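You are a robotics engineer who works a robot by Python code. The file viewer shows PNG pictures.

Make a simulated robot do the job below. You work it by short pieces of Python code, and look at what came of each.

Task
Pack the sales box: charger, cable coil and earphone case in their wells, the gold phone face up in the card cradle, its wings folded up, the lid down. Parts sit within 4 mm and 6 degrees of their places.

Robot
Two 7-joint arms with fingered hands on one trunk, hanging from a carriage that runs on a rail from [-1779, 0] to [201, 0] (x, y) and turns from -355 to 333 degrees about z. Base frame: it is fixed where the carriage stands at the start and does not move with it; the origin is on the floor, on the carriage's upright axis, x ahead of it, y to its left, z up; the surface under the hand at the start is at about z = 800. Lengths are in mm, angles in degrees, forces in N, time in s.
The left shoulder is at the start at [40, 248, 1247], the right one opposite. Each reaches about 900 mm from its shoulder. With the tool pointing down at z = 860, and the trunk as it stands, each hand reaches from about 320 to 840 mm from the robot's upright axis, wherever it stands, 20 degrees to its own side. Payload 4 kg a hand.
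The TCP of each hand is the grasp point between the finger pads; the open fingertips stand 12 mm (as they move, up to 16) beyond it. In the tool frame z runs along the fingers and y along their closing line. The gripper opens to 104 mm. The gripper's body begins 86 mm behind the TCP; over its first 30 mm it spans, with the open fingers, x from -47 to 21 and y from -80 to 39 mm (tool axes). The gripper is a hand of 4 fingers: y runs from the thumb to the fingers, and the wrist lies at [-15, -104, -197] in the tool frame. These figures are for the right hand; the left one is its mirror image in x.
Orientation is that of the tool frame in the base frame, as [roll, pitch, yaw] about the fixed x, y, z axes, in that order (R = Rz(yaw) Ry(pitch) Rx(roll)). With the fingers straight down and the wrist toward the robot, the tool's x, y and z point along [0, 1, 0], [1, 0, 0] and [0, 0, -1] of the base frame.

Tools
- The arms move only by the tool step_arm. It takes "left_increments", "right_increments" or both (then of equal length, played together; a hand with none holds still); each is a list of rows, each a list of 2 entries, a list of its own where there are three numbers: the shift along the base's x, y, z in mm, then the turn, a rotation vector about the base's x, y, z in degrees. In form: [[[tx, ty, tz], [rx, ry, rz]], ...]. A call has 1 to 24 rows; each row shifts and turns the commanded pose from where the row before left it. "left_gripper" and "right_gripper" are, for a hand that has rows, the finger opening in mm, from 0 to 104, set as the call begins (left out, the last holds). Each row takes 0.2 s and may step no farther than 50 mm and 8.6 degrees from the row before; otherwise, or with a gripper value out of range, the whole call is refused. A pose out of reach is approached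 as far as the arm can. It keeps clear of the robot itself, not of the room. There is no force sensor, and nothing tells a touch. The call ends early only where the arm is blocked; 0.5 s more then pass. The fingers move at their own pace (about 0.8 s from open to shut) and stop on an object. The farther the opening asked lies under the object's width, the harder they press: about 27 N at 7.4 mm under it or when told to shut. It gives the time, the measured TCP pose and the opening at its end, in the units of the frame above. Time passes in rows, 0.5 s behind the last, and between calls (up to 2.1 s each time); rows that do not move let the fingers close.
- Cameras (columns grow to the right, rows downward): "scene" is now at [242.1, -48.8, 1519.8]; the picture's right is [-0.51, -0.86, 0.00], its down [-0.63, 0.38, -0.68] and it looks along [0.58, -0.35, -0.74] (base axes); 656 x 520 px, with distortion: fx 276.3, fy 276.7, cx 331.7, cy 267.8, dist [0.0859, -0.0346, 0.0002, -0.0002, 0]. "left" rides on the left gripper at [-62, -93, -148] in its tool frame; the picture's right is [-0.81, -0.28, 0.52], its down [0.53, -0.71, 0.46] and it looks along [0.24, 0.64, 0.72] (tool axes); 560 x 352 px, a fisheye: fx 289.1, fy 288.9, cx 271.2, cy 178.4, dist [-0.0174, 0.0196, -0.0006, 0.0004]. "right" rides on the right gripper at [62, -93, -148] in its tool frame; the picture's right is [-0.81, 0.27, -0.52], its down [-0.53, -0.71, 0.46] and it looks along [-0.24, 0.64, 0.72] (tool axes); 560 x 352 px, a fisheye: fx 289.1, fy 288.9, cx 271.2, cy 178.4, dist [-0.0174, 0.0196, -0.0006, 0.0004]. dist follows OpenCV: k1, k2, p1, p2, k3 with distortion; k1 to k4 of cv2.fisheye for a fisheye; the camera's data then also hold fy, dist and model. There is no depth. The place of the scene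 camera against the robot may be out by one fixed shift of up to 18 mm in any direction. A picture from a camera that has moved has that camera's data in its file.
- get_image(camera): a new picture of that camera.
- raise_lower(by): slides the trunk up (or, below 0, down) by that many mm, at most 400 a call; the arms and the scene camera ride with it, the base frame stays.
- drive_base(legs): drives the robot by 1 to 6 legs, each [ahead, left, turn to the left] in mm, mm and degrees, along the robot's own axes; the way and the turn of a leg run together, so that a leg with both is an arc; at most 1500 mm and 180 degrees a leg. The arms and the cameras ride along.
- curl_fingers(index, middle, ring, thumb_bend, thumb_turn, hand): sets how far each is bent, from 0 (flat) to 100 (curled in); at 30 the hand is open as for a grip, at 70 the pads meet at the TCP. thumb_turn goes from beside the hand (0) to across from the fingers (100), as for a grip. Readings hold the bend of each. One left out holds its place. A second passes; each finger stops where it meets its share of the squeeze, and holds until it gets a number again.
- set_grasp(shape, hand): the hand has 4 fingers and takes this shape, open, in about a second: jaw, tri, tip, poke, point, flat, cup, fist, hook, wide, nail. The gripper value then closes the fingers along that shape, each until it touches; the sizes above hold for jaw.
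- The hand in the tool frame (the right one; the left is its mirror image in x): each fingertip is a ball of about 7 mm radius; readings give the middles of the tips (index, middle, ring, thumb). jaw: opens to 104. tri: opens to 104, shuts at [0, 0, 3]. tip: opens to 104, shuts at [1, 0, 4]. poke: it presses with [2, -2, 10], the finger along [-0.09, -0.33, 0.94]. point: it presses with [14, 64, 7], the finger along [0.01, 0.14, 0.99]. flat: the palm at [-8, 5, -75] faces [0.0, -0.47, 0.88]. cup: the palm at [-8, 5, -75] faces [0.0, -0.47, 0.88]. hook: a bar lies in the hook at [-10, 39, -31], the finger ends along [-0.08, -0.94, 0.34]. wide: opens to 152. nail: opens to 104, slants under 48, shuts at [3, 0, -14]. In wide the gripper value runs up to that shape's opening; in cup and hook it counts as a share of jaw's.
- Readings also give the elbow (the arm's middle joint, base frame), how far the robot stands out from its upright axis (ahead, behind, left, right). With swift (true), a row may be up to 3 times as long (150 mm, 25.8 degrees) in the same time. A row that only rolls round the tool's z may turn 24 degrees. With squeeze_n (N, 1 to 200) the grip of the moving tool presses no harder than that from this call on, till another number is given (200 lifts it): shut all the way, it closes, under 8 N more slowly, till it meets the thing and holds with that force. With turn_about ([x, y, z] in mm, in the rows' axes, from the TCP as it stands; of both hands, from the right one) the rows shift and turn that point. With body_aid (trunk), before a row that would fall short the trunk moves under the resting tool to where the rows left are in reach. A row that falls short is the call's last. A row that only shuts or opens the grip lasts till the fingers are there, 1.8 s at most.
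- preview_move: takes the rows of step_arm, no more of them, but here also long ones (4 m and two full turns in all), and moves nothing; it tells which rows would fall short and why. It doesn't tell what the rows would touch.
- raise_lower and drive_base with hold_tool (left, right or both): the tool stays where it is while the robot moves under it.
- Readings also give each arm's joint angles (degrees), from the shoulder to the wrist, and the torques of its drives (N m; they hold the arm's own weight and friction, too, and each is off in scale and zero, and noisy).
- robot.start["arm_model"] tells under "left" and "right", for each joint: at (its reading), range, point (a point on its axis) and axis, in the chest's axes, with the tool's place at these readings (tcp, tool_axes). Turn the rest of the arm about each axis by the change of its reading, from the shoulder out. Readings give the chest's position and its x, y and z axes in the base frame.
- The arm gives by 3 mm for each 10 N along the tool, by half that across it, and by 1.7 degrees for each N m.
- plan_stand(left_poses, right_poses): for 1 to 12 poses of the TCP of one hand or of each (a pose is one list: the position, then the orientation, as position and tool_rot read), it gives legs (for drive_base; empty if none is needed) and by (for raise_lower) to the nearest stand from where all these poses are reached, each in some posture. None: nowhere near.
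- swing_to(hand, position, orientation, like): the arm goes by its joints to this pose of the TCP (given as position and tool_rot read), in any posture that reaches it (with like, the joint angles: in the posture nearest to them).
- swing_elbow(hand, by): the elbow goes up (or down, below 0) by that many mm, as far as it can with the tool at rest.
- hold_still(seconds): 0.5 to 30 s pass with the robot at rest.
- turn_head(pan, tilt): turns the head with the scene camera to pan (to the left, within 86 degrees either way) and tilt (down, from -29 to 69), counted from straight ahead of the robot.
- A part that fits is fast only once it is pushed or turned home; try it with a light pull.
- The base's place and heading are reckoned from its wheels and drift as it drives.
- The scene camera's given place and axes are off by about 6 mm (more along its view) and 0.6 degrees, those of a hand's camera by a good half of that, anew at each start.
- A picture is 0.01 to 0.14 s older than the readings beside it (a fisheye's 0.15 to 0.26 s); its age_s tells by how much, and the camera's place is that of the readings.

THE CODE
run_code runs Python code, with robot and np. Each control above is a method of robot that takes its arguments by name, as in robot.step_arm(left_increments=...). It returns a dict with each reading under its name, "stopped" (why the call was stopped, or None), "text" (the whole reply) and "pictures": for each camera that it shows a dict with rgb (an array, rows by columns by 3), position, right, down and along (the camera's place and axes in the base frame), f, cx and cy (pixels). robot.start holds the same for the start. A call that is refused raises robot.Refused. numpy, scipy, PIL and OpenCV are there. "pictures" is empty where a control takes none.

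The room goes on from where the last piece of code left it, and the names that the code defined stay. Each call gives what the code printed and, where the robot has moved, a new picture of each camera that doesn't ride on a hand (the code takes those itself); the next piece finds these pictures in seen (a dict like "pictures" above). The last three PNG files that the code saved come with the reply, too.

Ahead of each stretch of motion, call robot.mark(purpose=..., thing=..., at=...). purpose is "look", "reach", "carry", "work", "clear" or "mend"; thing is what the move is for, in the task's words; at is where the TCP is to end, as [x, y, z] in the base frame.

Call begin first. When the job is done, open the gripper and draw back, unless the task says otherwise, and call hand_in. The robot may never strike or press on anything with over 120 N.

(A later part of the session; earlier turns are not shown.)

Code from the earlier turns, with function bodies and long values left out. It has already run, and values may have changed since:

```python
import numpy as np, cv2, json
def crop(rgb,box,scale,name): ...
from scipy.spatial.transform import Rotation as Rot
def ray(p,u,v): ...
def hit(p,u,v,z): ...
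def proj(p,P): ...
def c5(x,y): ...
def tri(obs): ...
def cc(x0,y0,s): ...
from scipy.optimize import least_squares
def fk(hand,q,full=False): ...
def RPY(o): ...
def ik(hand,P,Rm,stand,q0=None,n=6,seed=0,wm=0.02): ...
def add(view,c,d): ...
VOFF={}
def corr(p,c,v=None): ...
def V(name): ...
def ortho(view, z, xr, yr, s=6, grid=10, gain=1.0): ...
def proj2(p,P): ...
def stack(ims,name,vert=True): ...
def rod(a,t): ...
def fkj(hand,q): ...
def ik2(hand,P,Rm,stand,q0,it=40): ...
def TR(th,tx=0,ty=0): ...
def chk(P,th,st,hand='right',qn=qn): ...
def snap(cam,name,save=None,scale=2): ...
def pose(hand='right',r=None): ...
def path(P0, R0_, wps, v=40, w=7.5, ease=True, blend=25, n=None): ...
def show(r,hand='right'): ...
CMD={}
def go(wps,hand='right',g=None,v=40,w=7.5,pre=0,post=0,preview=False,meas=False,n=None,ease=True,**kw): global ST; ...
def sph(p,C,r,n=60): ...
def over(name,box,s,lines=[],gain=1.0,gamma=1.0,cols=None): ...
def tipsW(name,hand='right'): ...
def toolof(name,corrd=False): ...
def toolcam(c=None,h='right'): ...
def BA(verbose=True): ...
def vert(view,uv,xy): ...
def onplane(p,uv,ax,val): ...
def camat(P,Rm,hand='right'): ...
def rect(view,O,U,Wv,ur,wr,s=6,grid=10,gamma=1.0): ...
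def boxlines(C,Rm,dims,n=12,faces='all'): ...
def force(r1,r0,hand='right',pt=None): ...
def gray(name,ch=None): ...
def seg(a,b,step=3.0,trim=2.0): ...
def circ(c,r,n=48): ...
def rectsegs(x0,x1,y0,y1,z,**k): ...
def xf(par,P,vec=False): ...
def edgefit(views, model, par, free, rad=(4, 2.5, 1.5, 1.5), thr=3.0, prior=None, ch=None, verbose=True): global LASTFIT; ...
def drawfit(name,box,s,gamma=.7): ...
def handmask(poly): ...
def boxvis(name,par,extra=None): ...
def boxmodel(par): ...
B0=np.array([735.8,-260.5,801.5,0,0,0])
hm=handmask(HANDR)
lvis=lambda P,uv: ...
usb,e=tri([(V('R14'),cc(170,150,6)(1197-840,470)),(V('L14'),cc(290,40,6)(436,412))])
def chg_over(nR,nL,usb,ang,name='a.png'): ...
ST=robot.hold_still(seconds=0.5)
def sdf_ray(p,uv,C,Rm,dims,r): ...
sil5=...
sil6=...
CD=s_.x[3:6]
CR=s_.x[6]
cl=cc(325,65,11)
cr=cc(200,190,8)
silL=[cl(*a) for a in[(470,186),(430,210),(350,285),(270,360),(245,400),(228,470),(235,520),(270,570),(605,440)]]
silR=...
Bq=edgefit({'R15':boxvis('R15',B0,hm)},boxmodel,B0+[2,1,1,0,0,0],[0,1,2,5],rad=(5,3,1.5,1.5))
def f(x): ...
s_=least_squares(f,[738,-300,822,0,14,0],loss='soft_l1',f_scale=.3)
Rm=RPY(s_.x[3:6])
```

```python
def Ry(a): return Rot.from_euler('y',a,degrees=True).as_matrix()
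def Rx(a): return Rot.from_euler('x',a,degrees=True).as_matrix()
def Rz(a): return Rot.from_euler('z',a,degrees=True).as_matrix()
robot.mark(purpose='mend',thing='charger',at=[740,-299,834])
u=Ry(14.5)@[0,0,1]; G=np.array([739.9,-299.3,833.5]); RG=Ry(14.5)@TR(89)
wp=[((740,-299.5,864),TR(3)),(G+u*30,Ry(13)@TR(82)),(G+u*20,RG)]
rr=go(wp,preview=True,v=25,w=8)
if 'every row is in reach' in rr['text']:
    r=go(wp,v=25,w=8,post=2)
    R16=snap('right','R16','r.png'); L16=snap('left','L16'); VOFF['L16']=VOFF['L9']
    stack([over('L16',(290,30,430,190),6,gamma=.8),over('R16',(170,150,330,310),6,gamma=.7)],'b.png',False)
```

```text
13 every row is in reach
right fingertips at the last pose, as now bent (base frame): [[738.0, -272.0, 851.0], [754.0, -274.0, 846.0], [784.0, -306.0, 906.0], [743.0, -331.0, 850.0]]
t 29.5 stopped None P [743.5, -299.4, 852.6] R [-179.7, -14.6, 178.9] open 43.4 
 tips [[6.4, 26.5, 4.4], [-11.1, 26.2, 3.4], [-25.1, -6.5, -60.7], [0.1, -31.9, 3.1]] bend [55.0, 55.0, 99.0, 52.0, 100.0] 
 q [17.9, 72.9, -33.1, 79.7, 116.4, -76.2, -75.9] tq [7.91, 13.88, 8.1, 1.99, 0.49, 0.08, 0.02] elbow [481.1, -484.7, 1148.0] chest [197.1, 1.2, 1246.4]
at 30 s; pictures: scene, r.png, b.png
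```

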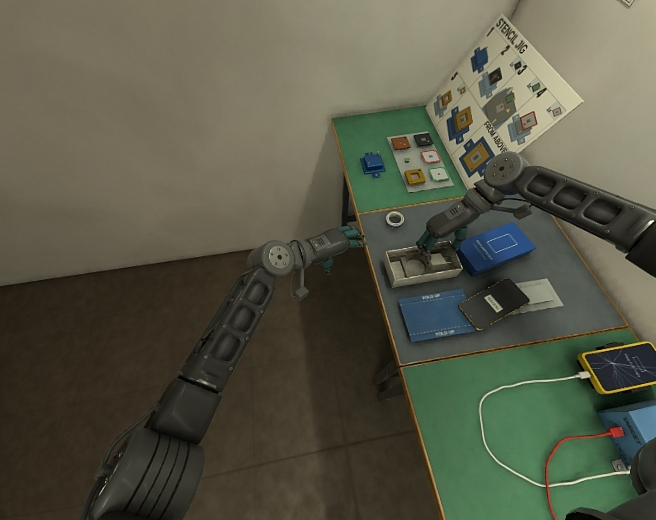

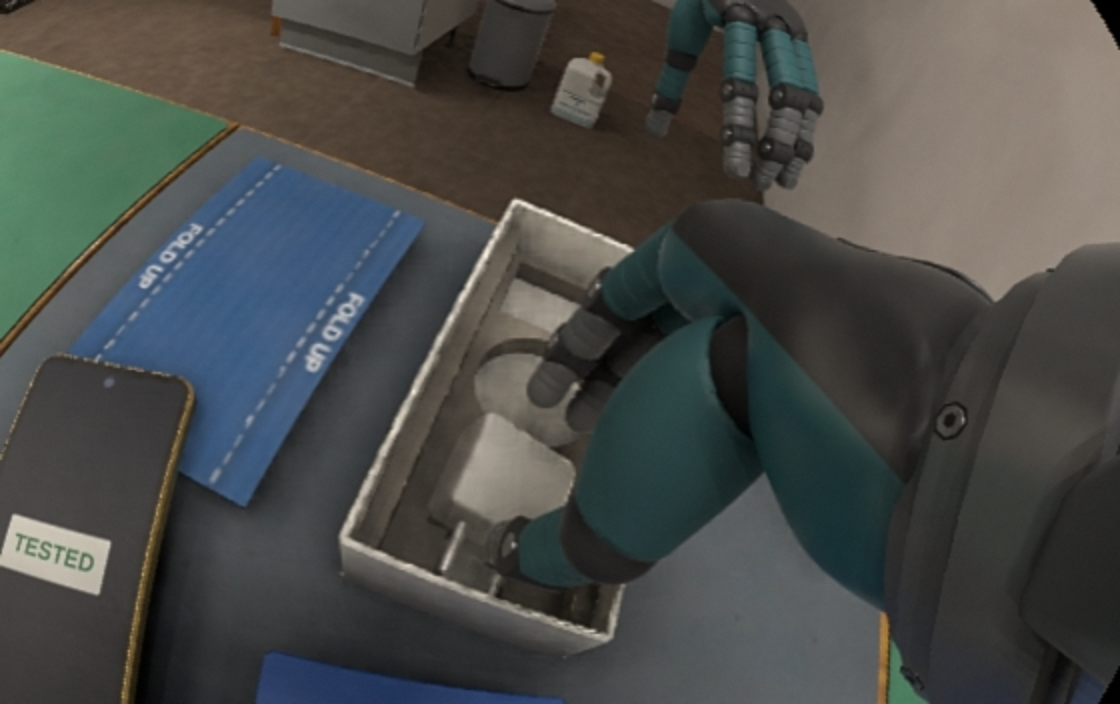

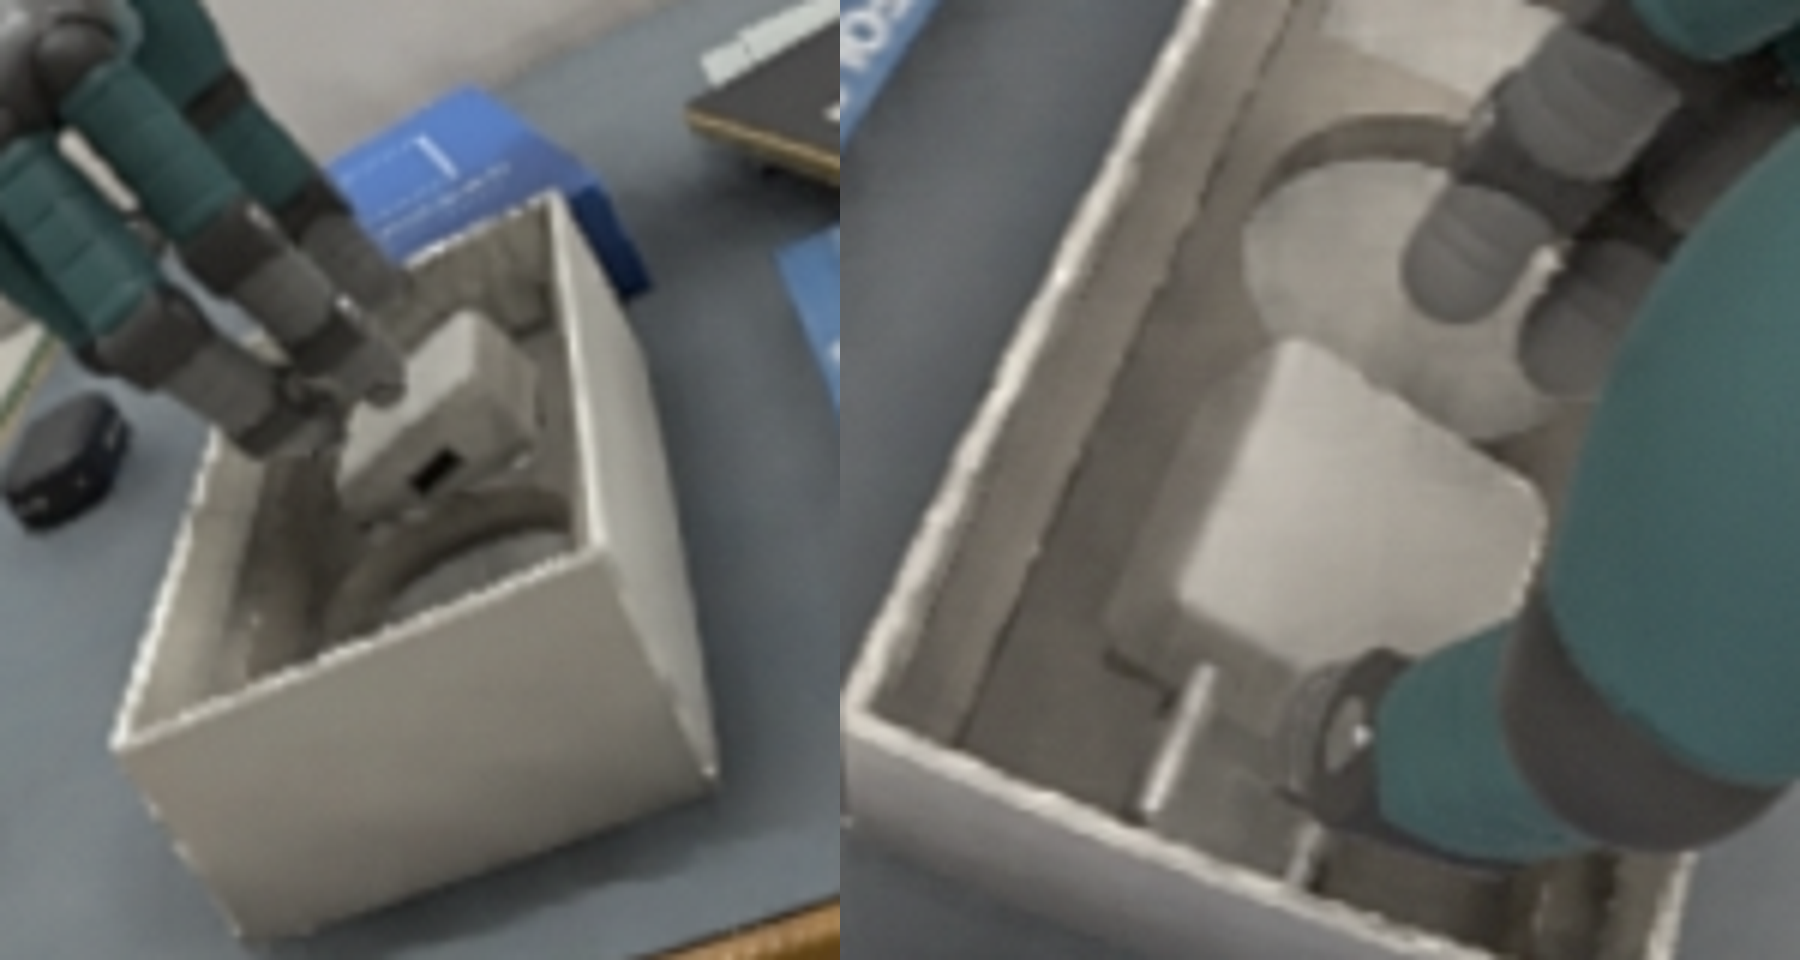

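```python
Bq=edgefit({'R16':boxvis('R16',B0,hm)},boxmodel,B0+[2,0,0,0,0,0],[0,1,2,5],rad=(5,3,1.5,1.5))
BL=edgefit({'L16':lambda P,uv:(P[:,2]>840)&((P[:,1]>-250)|(P[:,0]<700))},boxmodel,B0+[1.5,0,0,0,0,0],[0,1,2,5],rad=(5,3,1.5,1.5))
VOFF['R16']=np.r_[np.array([737.5,-260.6,801.5])-Bq[:3],0,0,0]; BOX=np.array([737.5,-260.6,801.5,0,0,.15])
c16=cc(170,150,6); sil16=[c16(a-840,b) for a,b in[(1295,338),(1340,362),(1420,415),(1510,470),(1540,500),(1546,525),(1235,378),(1170,470),(1106,610),(1110,645)]]
CD=np.array([40.,38.5,23.5]);CR=2.5
def f(x):
    Rm=RPY(x[3:6]); C=x[:3]; u=C+Rm@[0,CD[1]/2,0]
    pr=[C+Rm@[-9.5,-CD[1]/2-19,0]]
    return np.r_[[sdf_ray(V('L15'),u_,C,Rm,CD,CR) for u_ in silL],[sdf_ray(V('R15'),u_,C,Rm,CD,CR) for u_ in silR],[sdf_ray(V('R16'),u_,C,Rm,CD,CR) for u_ in sil16],proj(V('L15'),u)[0]-cl(415,482),proj(V('R15'),u)[0]-cr(238,300),proj(V('R16'),pr)[0]-c16(1152-840,806)]
s_=least_squares(f,[738,-300,822,0,14,0],loss='soft_l1',f_scale=.3); print(s_.x,np.abs(s_.fun).round(1))
Rm=RPY(s_.x[3:6]); Cc=s_.x[:3]
for sx in(-1,1):
    for sy in(-1,1): print(sx,sy,Cc+Rm@(CD/2*[sx,sy,-1]))
P16,Rm16=toolof('R16',True); print('in tool',Rm16.T@(Cc-P16),P16)
L=boxlines(Cc,Rm,CD); over('R16',(190,190,310,310),8,[proj(V('R16'),l) for l in L],gamma=.7).save('a.png')
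```

```text
fit [ 736.91 -259.3   801.19    0.      0.      0.39] n [140] med 0.19
fit [ 737.82 -261.7   800.81    0.      0.      0.33] n [106] med 0.09
[ 737.83 -300.2   823.5    -1.43   16.14   -1.55] [0.5 1.  0.5 0.  0.7 1.1 0.  1.4 0.2 0.6 0.4 0.4 0.3 1.2 1.3 1.8 1.  0.6 0.6 0.4 1.1 0.2 0.6 0.5 0.6 0.3 0.6 0.9 0.2 0.8 0.8 0.6 0.1 0.1 0.3 0.3 0.3
 0.1]
-1 -1 [ 714.97 -319.13  818.24]
-1 1 [ 715.74 -280.65  817.32]
1 -1 [ 753.37 -320.17  807.12]
1 1 [ 754.15 -281.69  806.2 ]
in tool [-1.69 -1.38 29.04] [ 743.48 -298.73  852.03]
at 30 s; pictures: a.png
```

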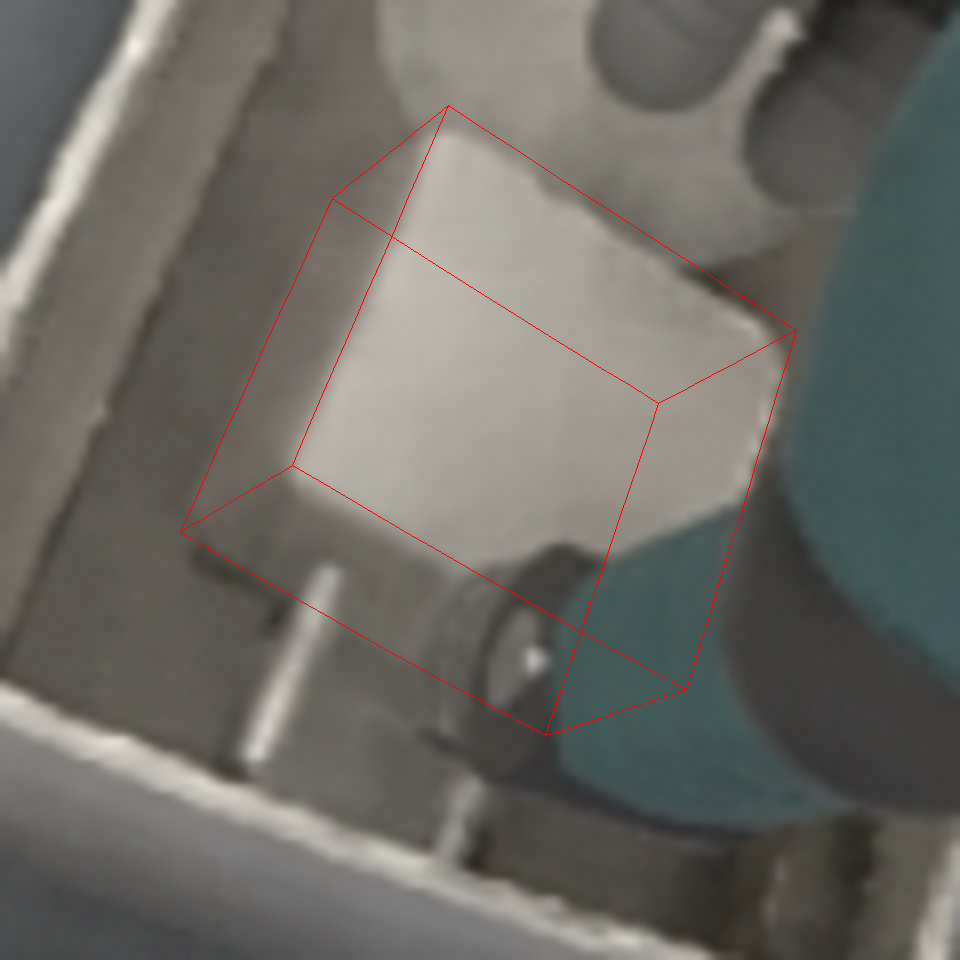

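```python
Pc,Rc_=CMD['right']; G=Pc+Rm16@[-1.7,0.8,18.5]; print(G)
r=go([(G,Ry(15.3)@TR(88.7))],v=7)
R17=snap('right','R17'); L17=snap('left','L17'); VOFF['L17']=VOFF['L9']
stack([over('L17',(290,30,430,190),6,gamma=.8),over('R17',(170,150,330,310),6,gamma=.7)],'b.png',False)
print(edgefit({'L17':lambda P,uv:(P[:,2]>840)&((P[:,1]>-250)|(P[:,0]<700))},boxmodel,BOX,[0,1,2,5],rad=(5,3,1.5,1.5)))
```

```text
[ 741.94 -298.57  834.52]
t 30.8 stopped None P [741.8, -297.1, 834.8] R [-179.8, -15.2, 178.9] open 43.4 
 tips [[6.4, 26.5, 4.4], [-11.1, 26.2, 3.4], [-25.1, -6.5, -60.7], [0.1, -31.9, 3.1]] bend [55.0, 55.0, 99.0, 52.0, 100.0] 
 q [17.8, 70.7, -33.8, 77.6, 115.3, -76.0, -76.9] tq [8.09, 14.11, 8.26, 2.13, 0.58, 0.06, -0.04] elbow [479.6, -479.7, 1138.3] chest [197.1, 1.3, 1246.4]
fit [ 738.03 -261.52  800.69    0.      0.      0.34] n [106] med 0.1
[ 738.03 -261.52  800.69    0.      0.      0.34]
at 31 s; pictures: scene, b.png
```

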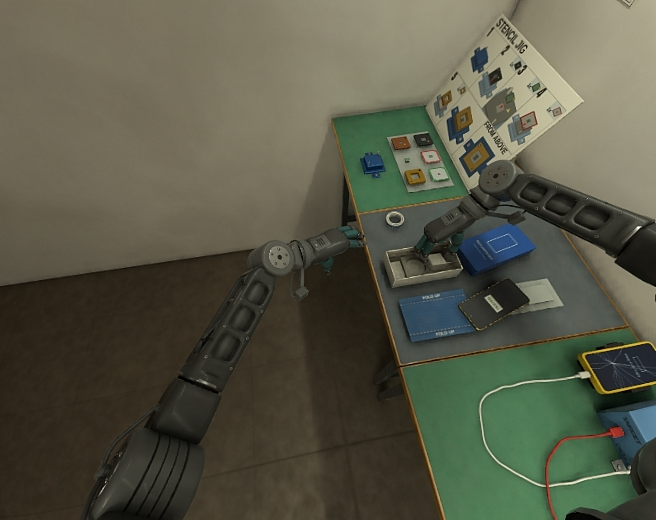

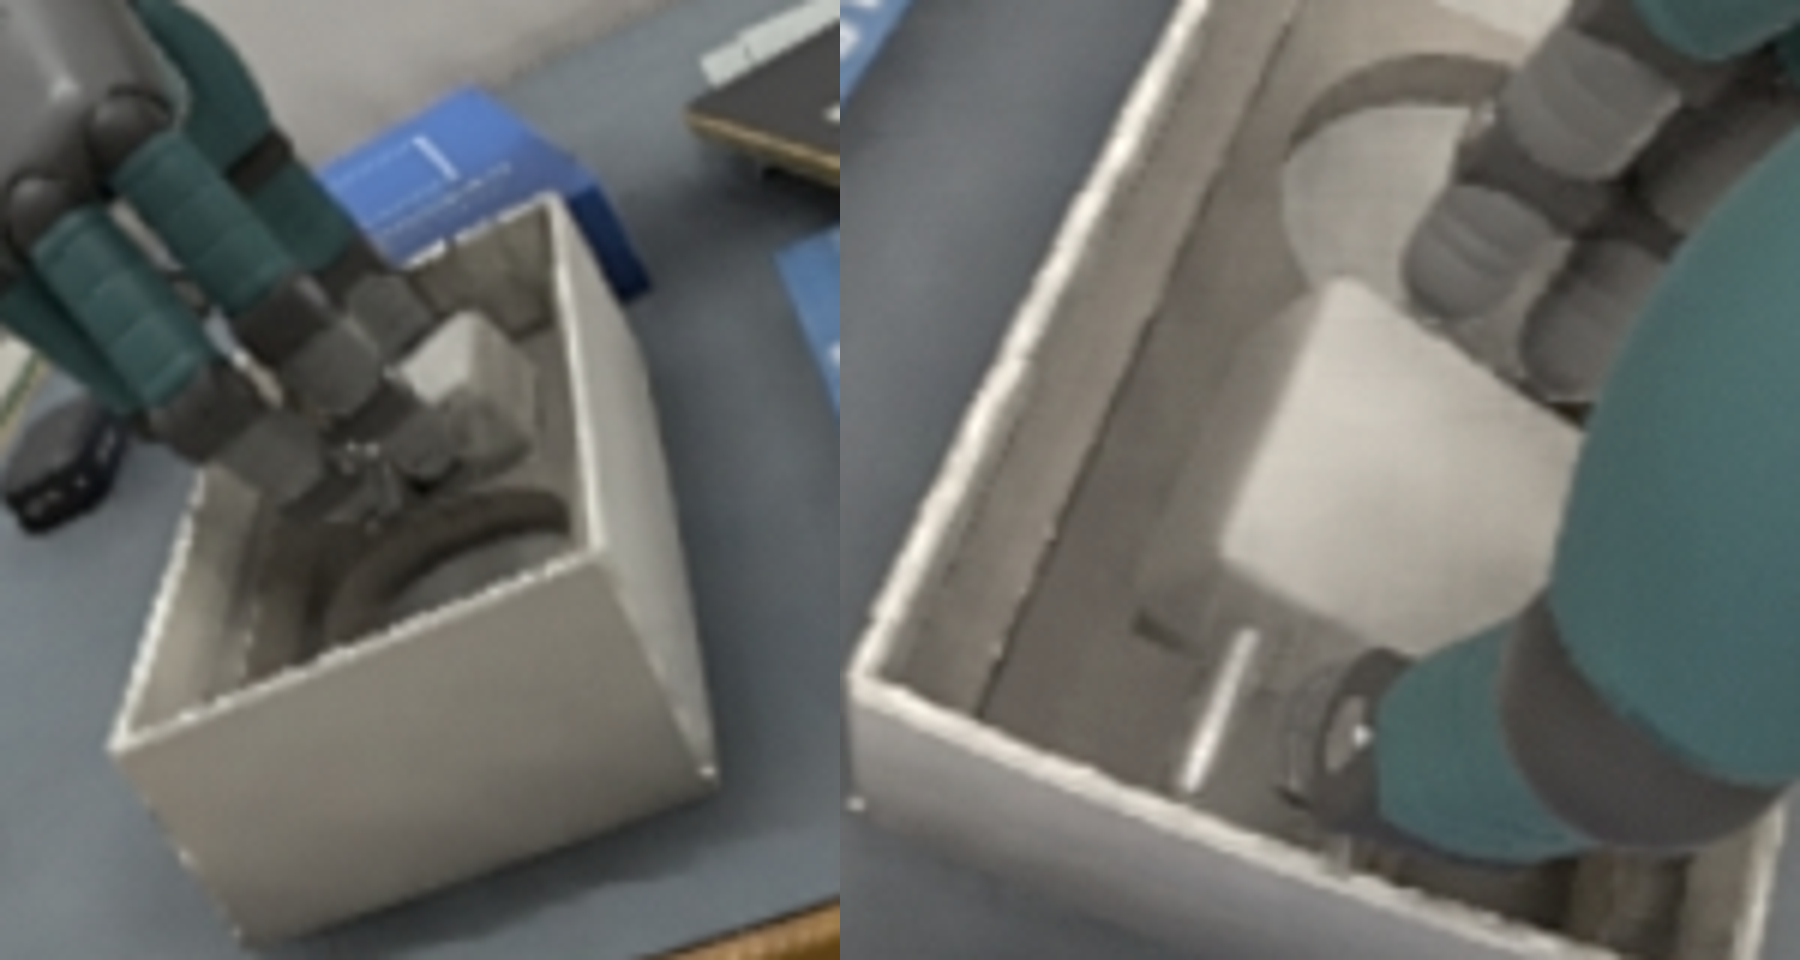

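```python
r=go([],g=0,post=1,squeeze_n=6)
r=go([((738.2,-299.0,841),TR(90.2))],v=4,w=4,post=2)
R18=snap('right','R18'); L18=snap('left','L18'); VOFF['L18']=VOFF['L9']
WELLS=['case','coil']
Bq=edgefit({'R18':boxvis('R18',B0,hm)},boxmodel,BOX,[0,1,2,5],rad=(5,3,1.5,1.5))
BL=edgefit({'L18':lambda P,uv:(P[:,2]>840)&((P[:,1]>-250)|(P[:,0]<700))},boxmodel,BOX,[0,1,2,5],rad=(5,3,1.5,1.5))
Wl=lambda B:[xf(B,a) for a,b in rectsegs(-21.6,21.6,-60.6,-19,15.7,trim=0,step=2)]
stack([over('L18',(310,50,410,160),8,[proj(V('L18'),l) for l in Wl(BL)],gamma=.8),over('R18',(190,185,310,305),8,[proj(V('R18'),l) for l in Wl(Bq)],gamma=.7)],'b.png',False)
```

```text
t 31.5 stopped None P [741.9, -296.9, 835.0] R [-179.8, -15.1, 179.0] open 35.2 
 tips [[8.8, 23.7, 3.6], [-9.6, 22.6, 4.9], [-25.4, -7.1, -55.3], [0.5, -29.3, 2.9]] bend [57.0, 57.0, 95.0, 55.0, 100.0] 
 q [17.8, 70.7, -33.8, 77.7, 115.3, -76.0, -76.9] tq [8.48, 14.8, 8.02, 2.34, 0.55, -0.09, 0.03] elbow [479.6, -479.7, 1138.3] chest [197.1, 1.3, 1246.4]
t 33.2 stopped None P [737.6, -300.3, 840.7] R [-179.9, 0.0, 180.0] open 35.6 
 tips [[9.0, 22.9, 3.6], [-8.1, 23.3, 4.7], [-25.5, -4.9, -65.5], [0.1, -27.4, 2.8]] bend [58.0, 58.0, 100.0, 55.0, 100.0] 
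 q [2.9, 84.1, -30.0, 92.2, 124.4, -53.7, -86.9] tq [7.49, 14.91, 8.59, 0.99, 0.55, 0.04, 0.03] elbow [457.5, -511.3, 1199.6] chest [197.0, 1.3, 1246.4]
fit [ 738.42 -261.72  801.97    0.      0.      0.46] n [127] med 0.11
fit [ 737.99 -261.57  800.86    0.      0.      0.28] n [106] med 0.1
at 33 s; pictures: scene, b.png
```

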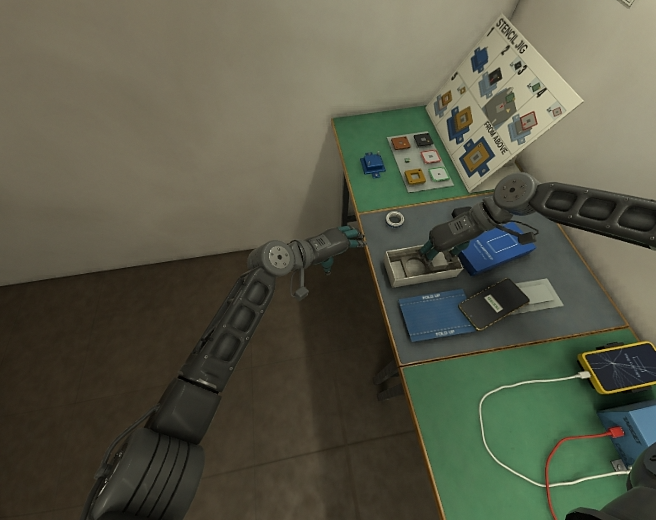

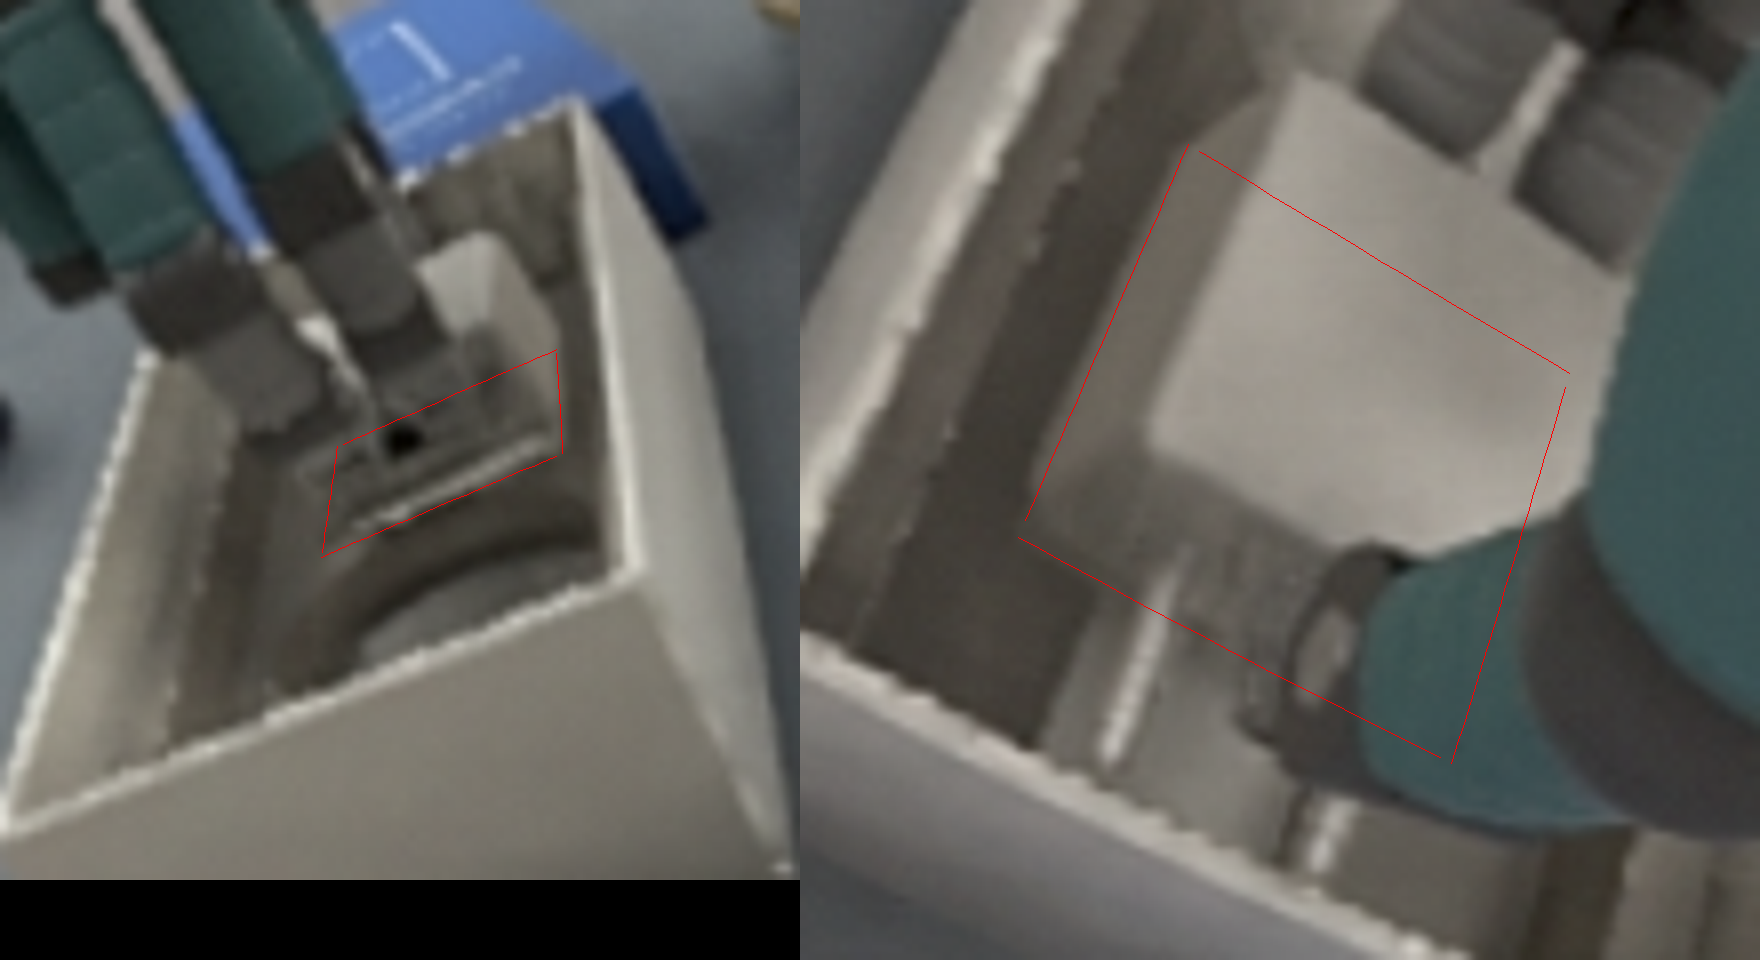

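```python
c18=cc(190,185,8); sil18=[c18(*a) for a in[(500,72),(530,82),(640,150),(800,265),(470,92),(385,140),(370,162),(300,310),(230,475),(235,505)]]
cl18=cc(310,50,8); sl18=[cl18(*a) for a in[(485,230),(440,248),(505,248),(555,325),(555,425)]]
def shifted(name,B,Bref):
    p=dict(V(name)); p['position']=p['position']+Bref[:3]-B[:3]; return p
pR=shifted('R18',Bq,BOX); pL=shifted('L18',BL,BOX)
def f(x):
    Rm=RPY(x[3:6]); C=x[:3]; pr=[C+Rm@[-9.5,-CD[1]/2-19,0]]
    return np.r_[[sdf_ray(pL,u_,C,Rm,CD,CR)*.6 for u_ in sl18],[sdf_ray(pR,u_,C,Rm,CD,CR) for u_ in sil18],.6*(proj(pR,pr)[0]-c18(308,755)),.5*(proj(pL,C+Rm@[0,CD[1]/2,0])[0]-cl18(405,440)),x[3:5]/4]
s_=least_squares(f,[738,-300,830,0,0,0],loss='soft_l1',f_scale=.3); print(s_.x,np.abs(s_.fun).round(1))
print('well',xf(BOX,np.array([[0,-39.8,15.7]])),Bq[5])
Rm=RPY(s_.x[3:6]); L=boxlines(s_.x[:3],Rm,CD)
stack([over('L18',(310,50,410,160),8,[proj(pL,l) for l in L],gamma=.8),over('R18',(190,185,310,305),8,[proj(pR,l) for l in L],gamma=.7)],'b.png',False)
```

```text
[ 734.91 -301.52  829.7    -1.18    6.06   -0.21] [0.1 0.1 0.3 0.1 0.3 0.2 1.  0.1 0.  0.2 0.4 0.  0.3 0.1 0.2 0.3 0.2 1.  0.7 0.3 1.5]
well [[ 737.6 -300.4  817.2]] 0.4573420739621758
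at 33 s; pictures: b.png
```

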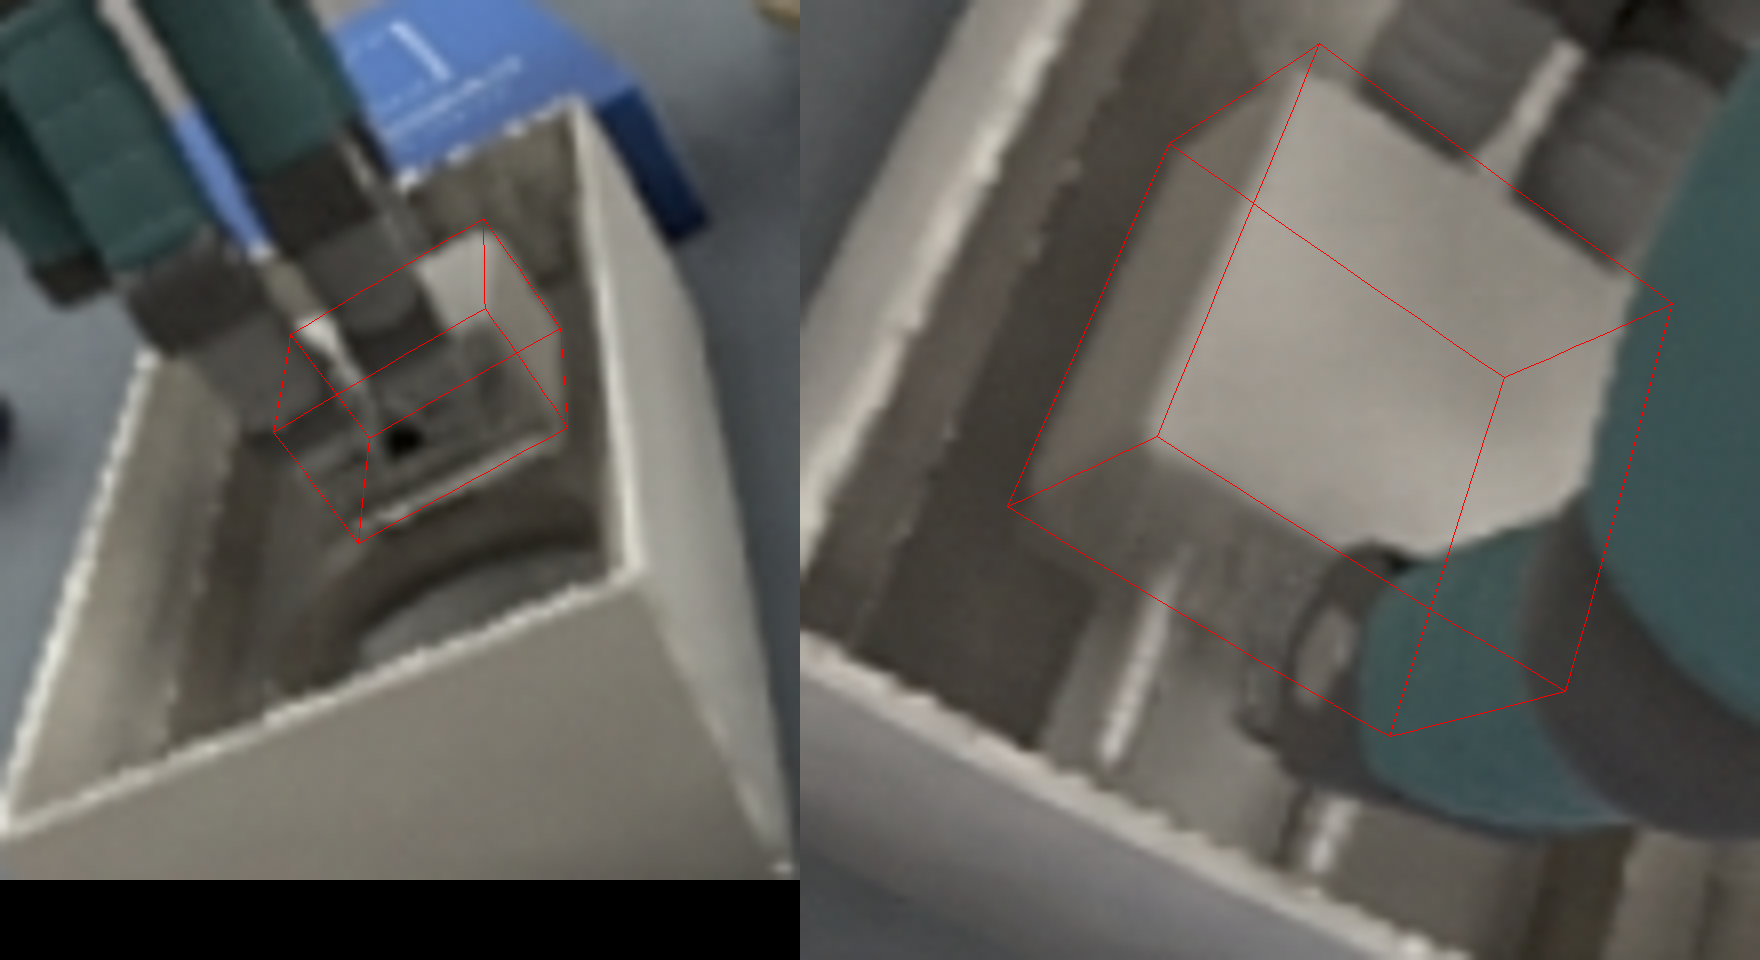

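```python
stack([rect(n,[0,-281,0],[1,0,0],[0,0,1],(770,705),(855,805),s=9,gamma=.7,grid=5) for n in('L12','L16','L18')],'a.png',False)
stack([rect(pR,[0,0,z],[0,1,0],[1,0,0],(-270,-350),(770,700),s=8,gamma=.7,grid=10) for z in(817.2,830,842)],'b.png',False)
```

```text
at 33 s; pictures: a.png, b.png
```

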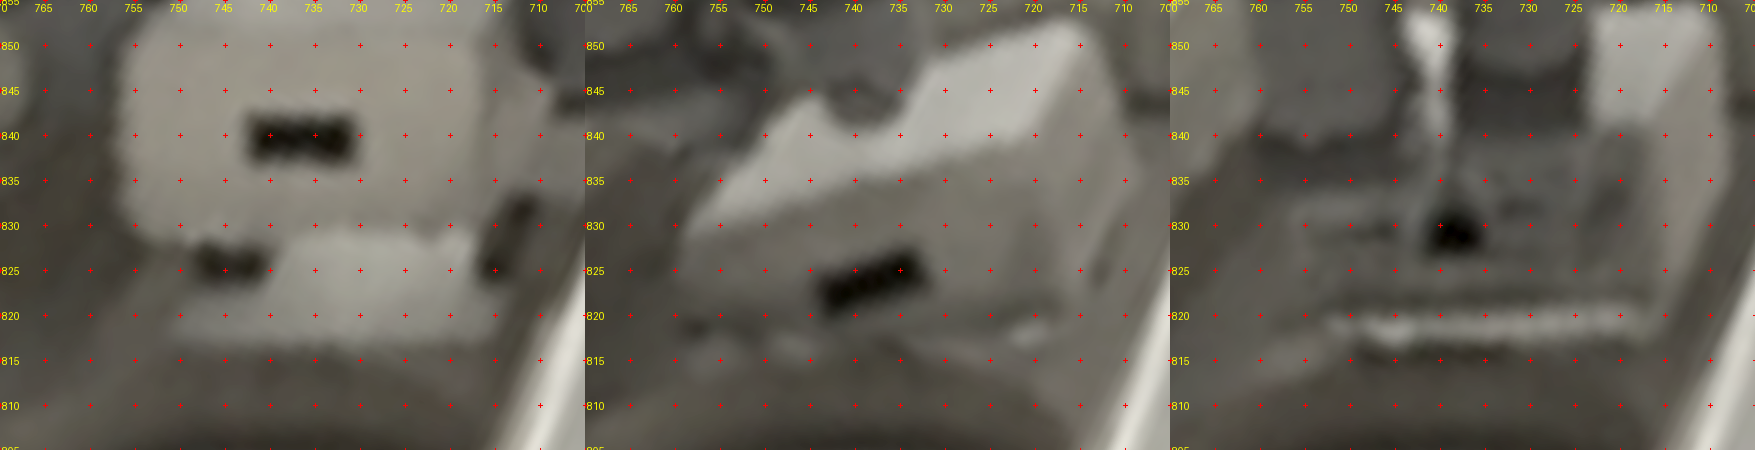

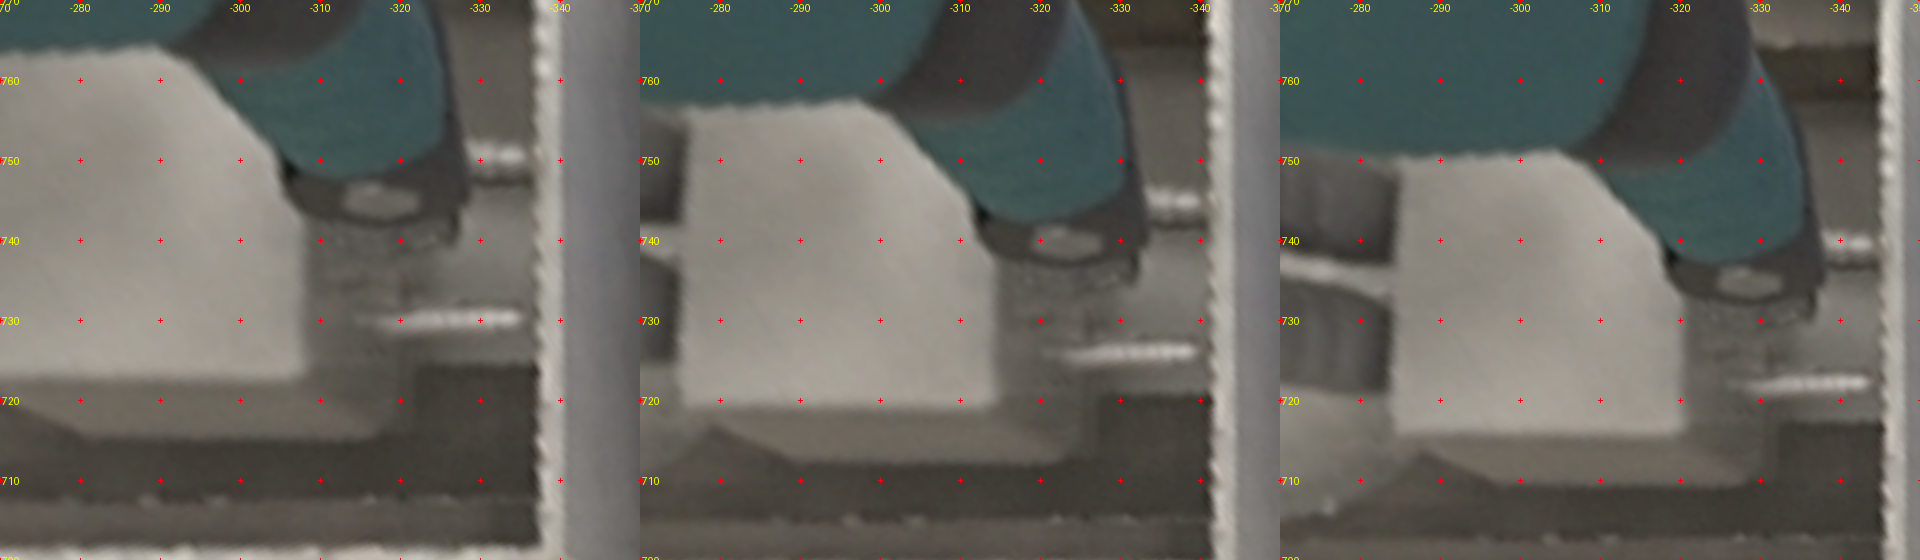

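```python
rprev=ST; Pc,Rc_=CMD['right']; R2_=Ry(-2.5)@Rz(.3)@Rc_
r=go([(Pc+[1.6,1.1,0],R2_),(Pc+[1.6,1.1,-11],R2_)],v=3,w=2.5,post=2)
print(force(ST,rprev))
R19=snap('right','R19'); L19=snap('left','L19'); VOFF['L19']=VOFF['L9']
Bq=edgefit({'R19':boxvis('R19',B0,hm)},boxmodel,BOX,[0,1,2,3,4,5],rad=(5,3,1.5,1.5))
BL=edgefit({'L19':lambda P,uv:(P[:,2]>840)&((P[:,1]>-250)|(P[:,0]<700))},boxmodel,BOX,[0,1,2,5],rad=(5,3,1.5,1.5))
stack([over('L19',(310,50,410,160),8,[proj(V('L19'),l) for l in Wl(BL)],gamma=.8),over('R19',(190,185,310,305),8,[proj(V('R19'),l) for l in Wl(Bq)],gamma=.7)],'b.png',False)
```

```text
t 35.4 stopped None P [739.8, -296.9, 830.5] R [-179.9, 2.4, -179.7] open 35.2 
 tips [[7.8, 22.9, 4.3], [-8.4, 21.9, 4.1], [-25.5, -4.9, -65.5], [2.1, -28.6, 3.7]] bend [58.0, 58.0, 100.0, 55.0, 100.0] 
 q [1.8, 83.8, -30.2, 92.5, 124.4, -50.8, -89.3] tq [6.66, 15.72, 8.41, 1.57, 0.54, 0.11, 0.04] elbow [458.0, -510.3, 1197.0] chest [197.0, 1.3, 1246.4]
(array([ 0.05, -0.18,  0.32]), array([ 0.72, -0.96,  0.06, -0.52,  0.01, -0.08, -0.01]), array([ 8.82,  1.29, -3.59]), array([0.13, 1.82, 0.98]))
fit [ 737.86 -260.37  802.69   -0.22    0.17    0.36] n [122] med 0.12
fit [ 738.13 -261.09  801.02    0.      0.      0.15] n [106] med 0.1
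at 35 s; pictures: scene, b.png
```

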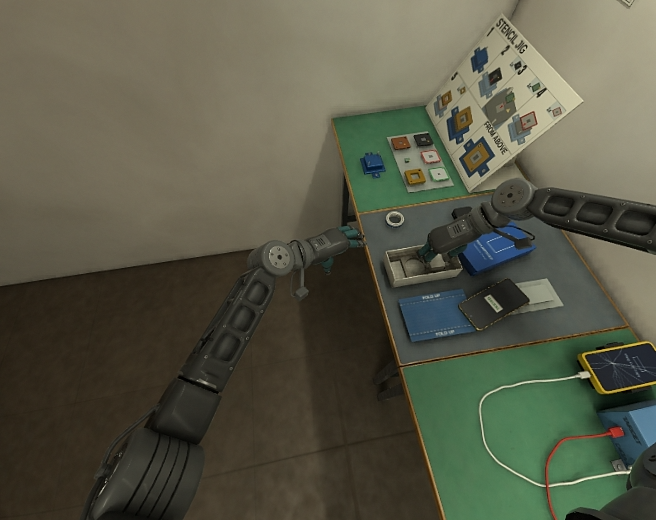

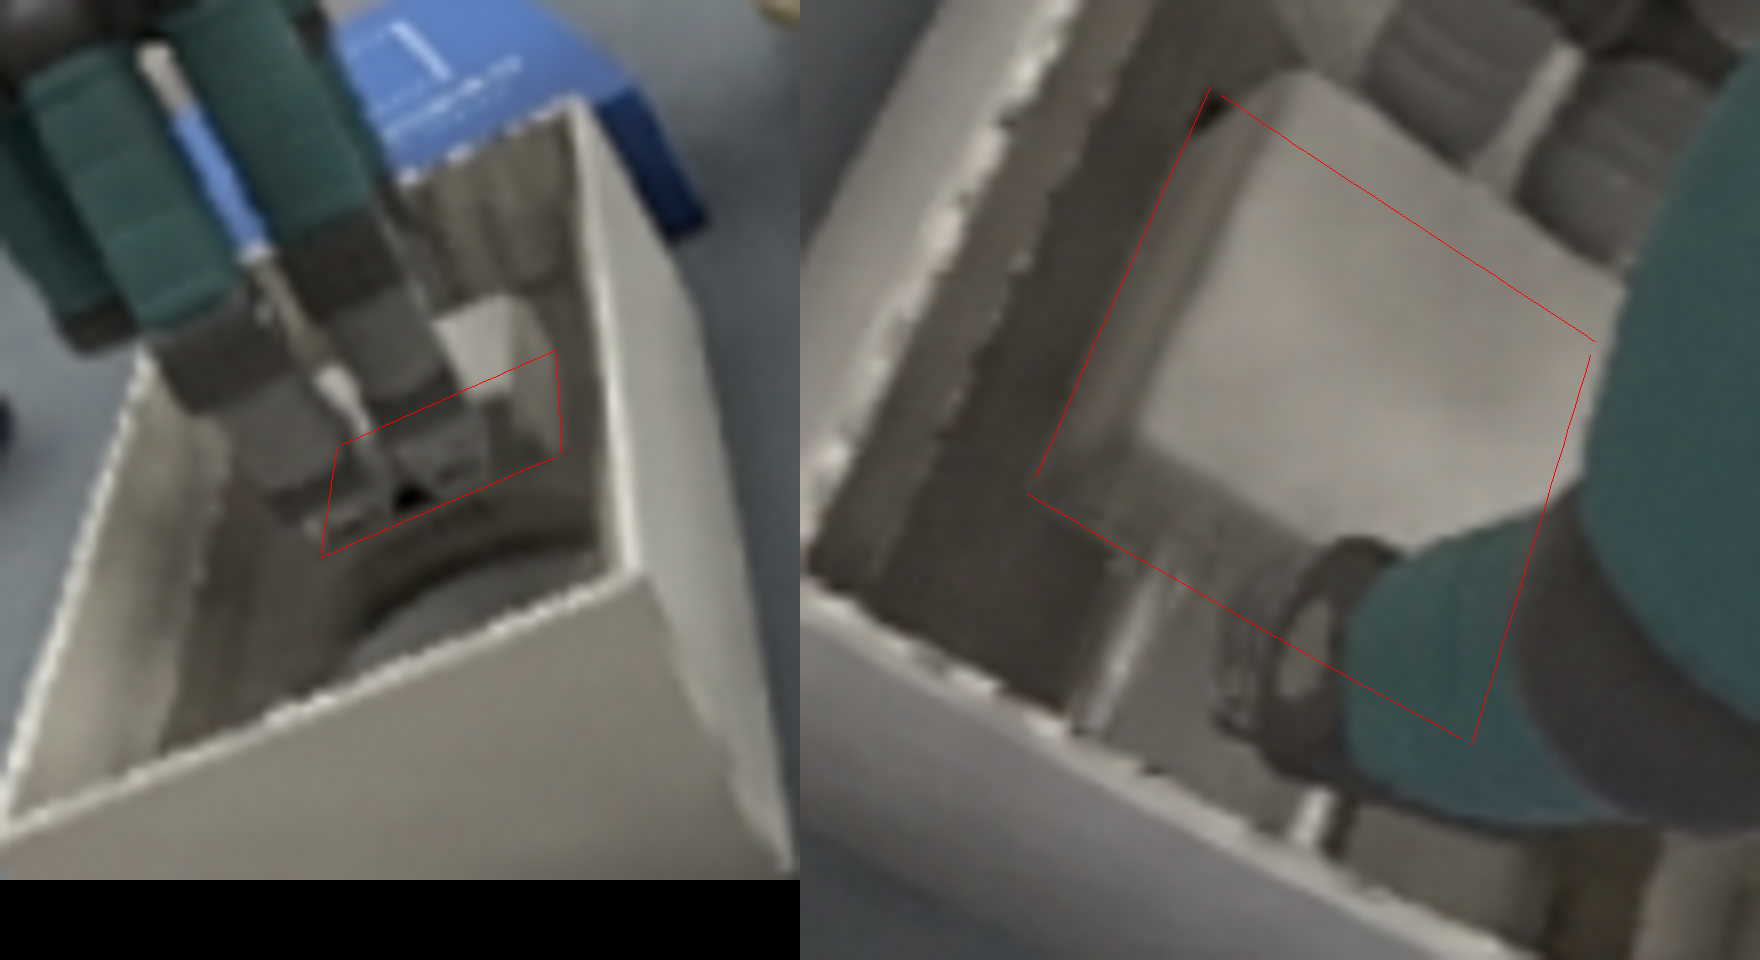

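```python
Pc,Rc_=CMD['right']
r=go([(Pc+[0,0,-2.5],Rc_)],v=3)
robot.mark(purpose='clear',thing='charger',at=[740,-295,885])
r=go([],g=43,post=1)
r=go([(Pc+[0,0,12],Rc_),(Pc+[3,3,52],TR(90))],v=20,post=1)
R20=snap('right','R20','r.png'); L20=snap('left','L20'); VOFF['L20']=VOFF['L9']
stack([over('L20',(290,40,430,200),6,gamma=.8),over('R20',(150,170,310,330),6,gamma=.7)],'b.png',False)
stack([ortho(n,815.5,(865,935),(-275,-205),s=8,grid=5) for n in('R5','R9','R3')],'a.png',False)
```

```text
t 35.9 stopped None P [739.7, -297.4, 828.5] R [-179.9, 2.4, -179.7] open 34.4 
 tips [[7.8, 22.9, 4.3], [-8.1, 23.3, 4.9], [-25.5, -4.9, -65.5], [1.5, -27.9, 3.3]] bend [58.0, 58.0, 100.0, 55.0, 100.0] 
 q [1.8, 83.4, -30.2, 92.3, 124.1, -50.8, -89.4] tq [6.91, 14.55, 7.89, 0.89, 0.3, 0.18, 0.01] elbow [458.0, -510.4, 1198.2] chest [197.0, 1.3, 1246.4]
t 37.2 stopped None P [739.8, -296.6, 828.8] R [-179.9, 2.4, -179.7] open 42.5 
 tips [[8.2, 27.9, 3.1], [-7.8, 28.8, 4.4], [-24.9, -6.8, -57.2], [0.5, -29.8, 3.6]] bend [54.0, 53.0, 96.0, 54.0, 100.0] 
 q [1.8, 83.4, -30.2, 92.2, 124.1, -50.8, -89.4] tq [6.72, 15.03, 8.27, 1.48, 0.46, 0.14, 0.0] elbow [458.0, -510.4, 1198.2] chest [197.0, 1.3, 1246.4]
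t 38.6 stopped None P [741.7, -295.8, 881.8] R [180.0, 0.2, 179.9] open 42.2 
 tips [[8.2, 27.9, 3.1], [-7.8, 28.8, 4.4], [-25.2, -7.1, -56.1], [0.5, -29.8, 3.6]] bend [54.0, 53.0, 95.0, 54.0, 100.0] 
 q [2.8, 89.4, -28.0, 95.7, 128.0, -54.2, -85.0] tq [7.27, 14.71, 8.92, 0.84, 0.44, 0.07, 0.03] elbow [459.3, -516.7, 1230.6] chest [197.1, 1.2, 1246.4]
at 39 s; pictures: scene, r.png, b.png, a.png
```

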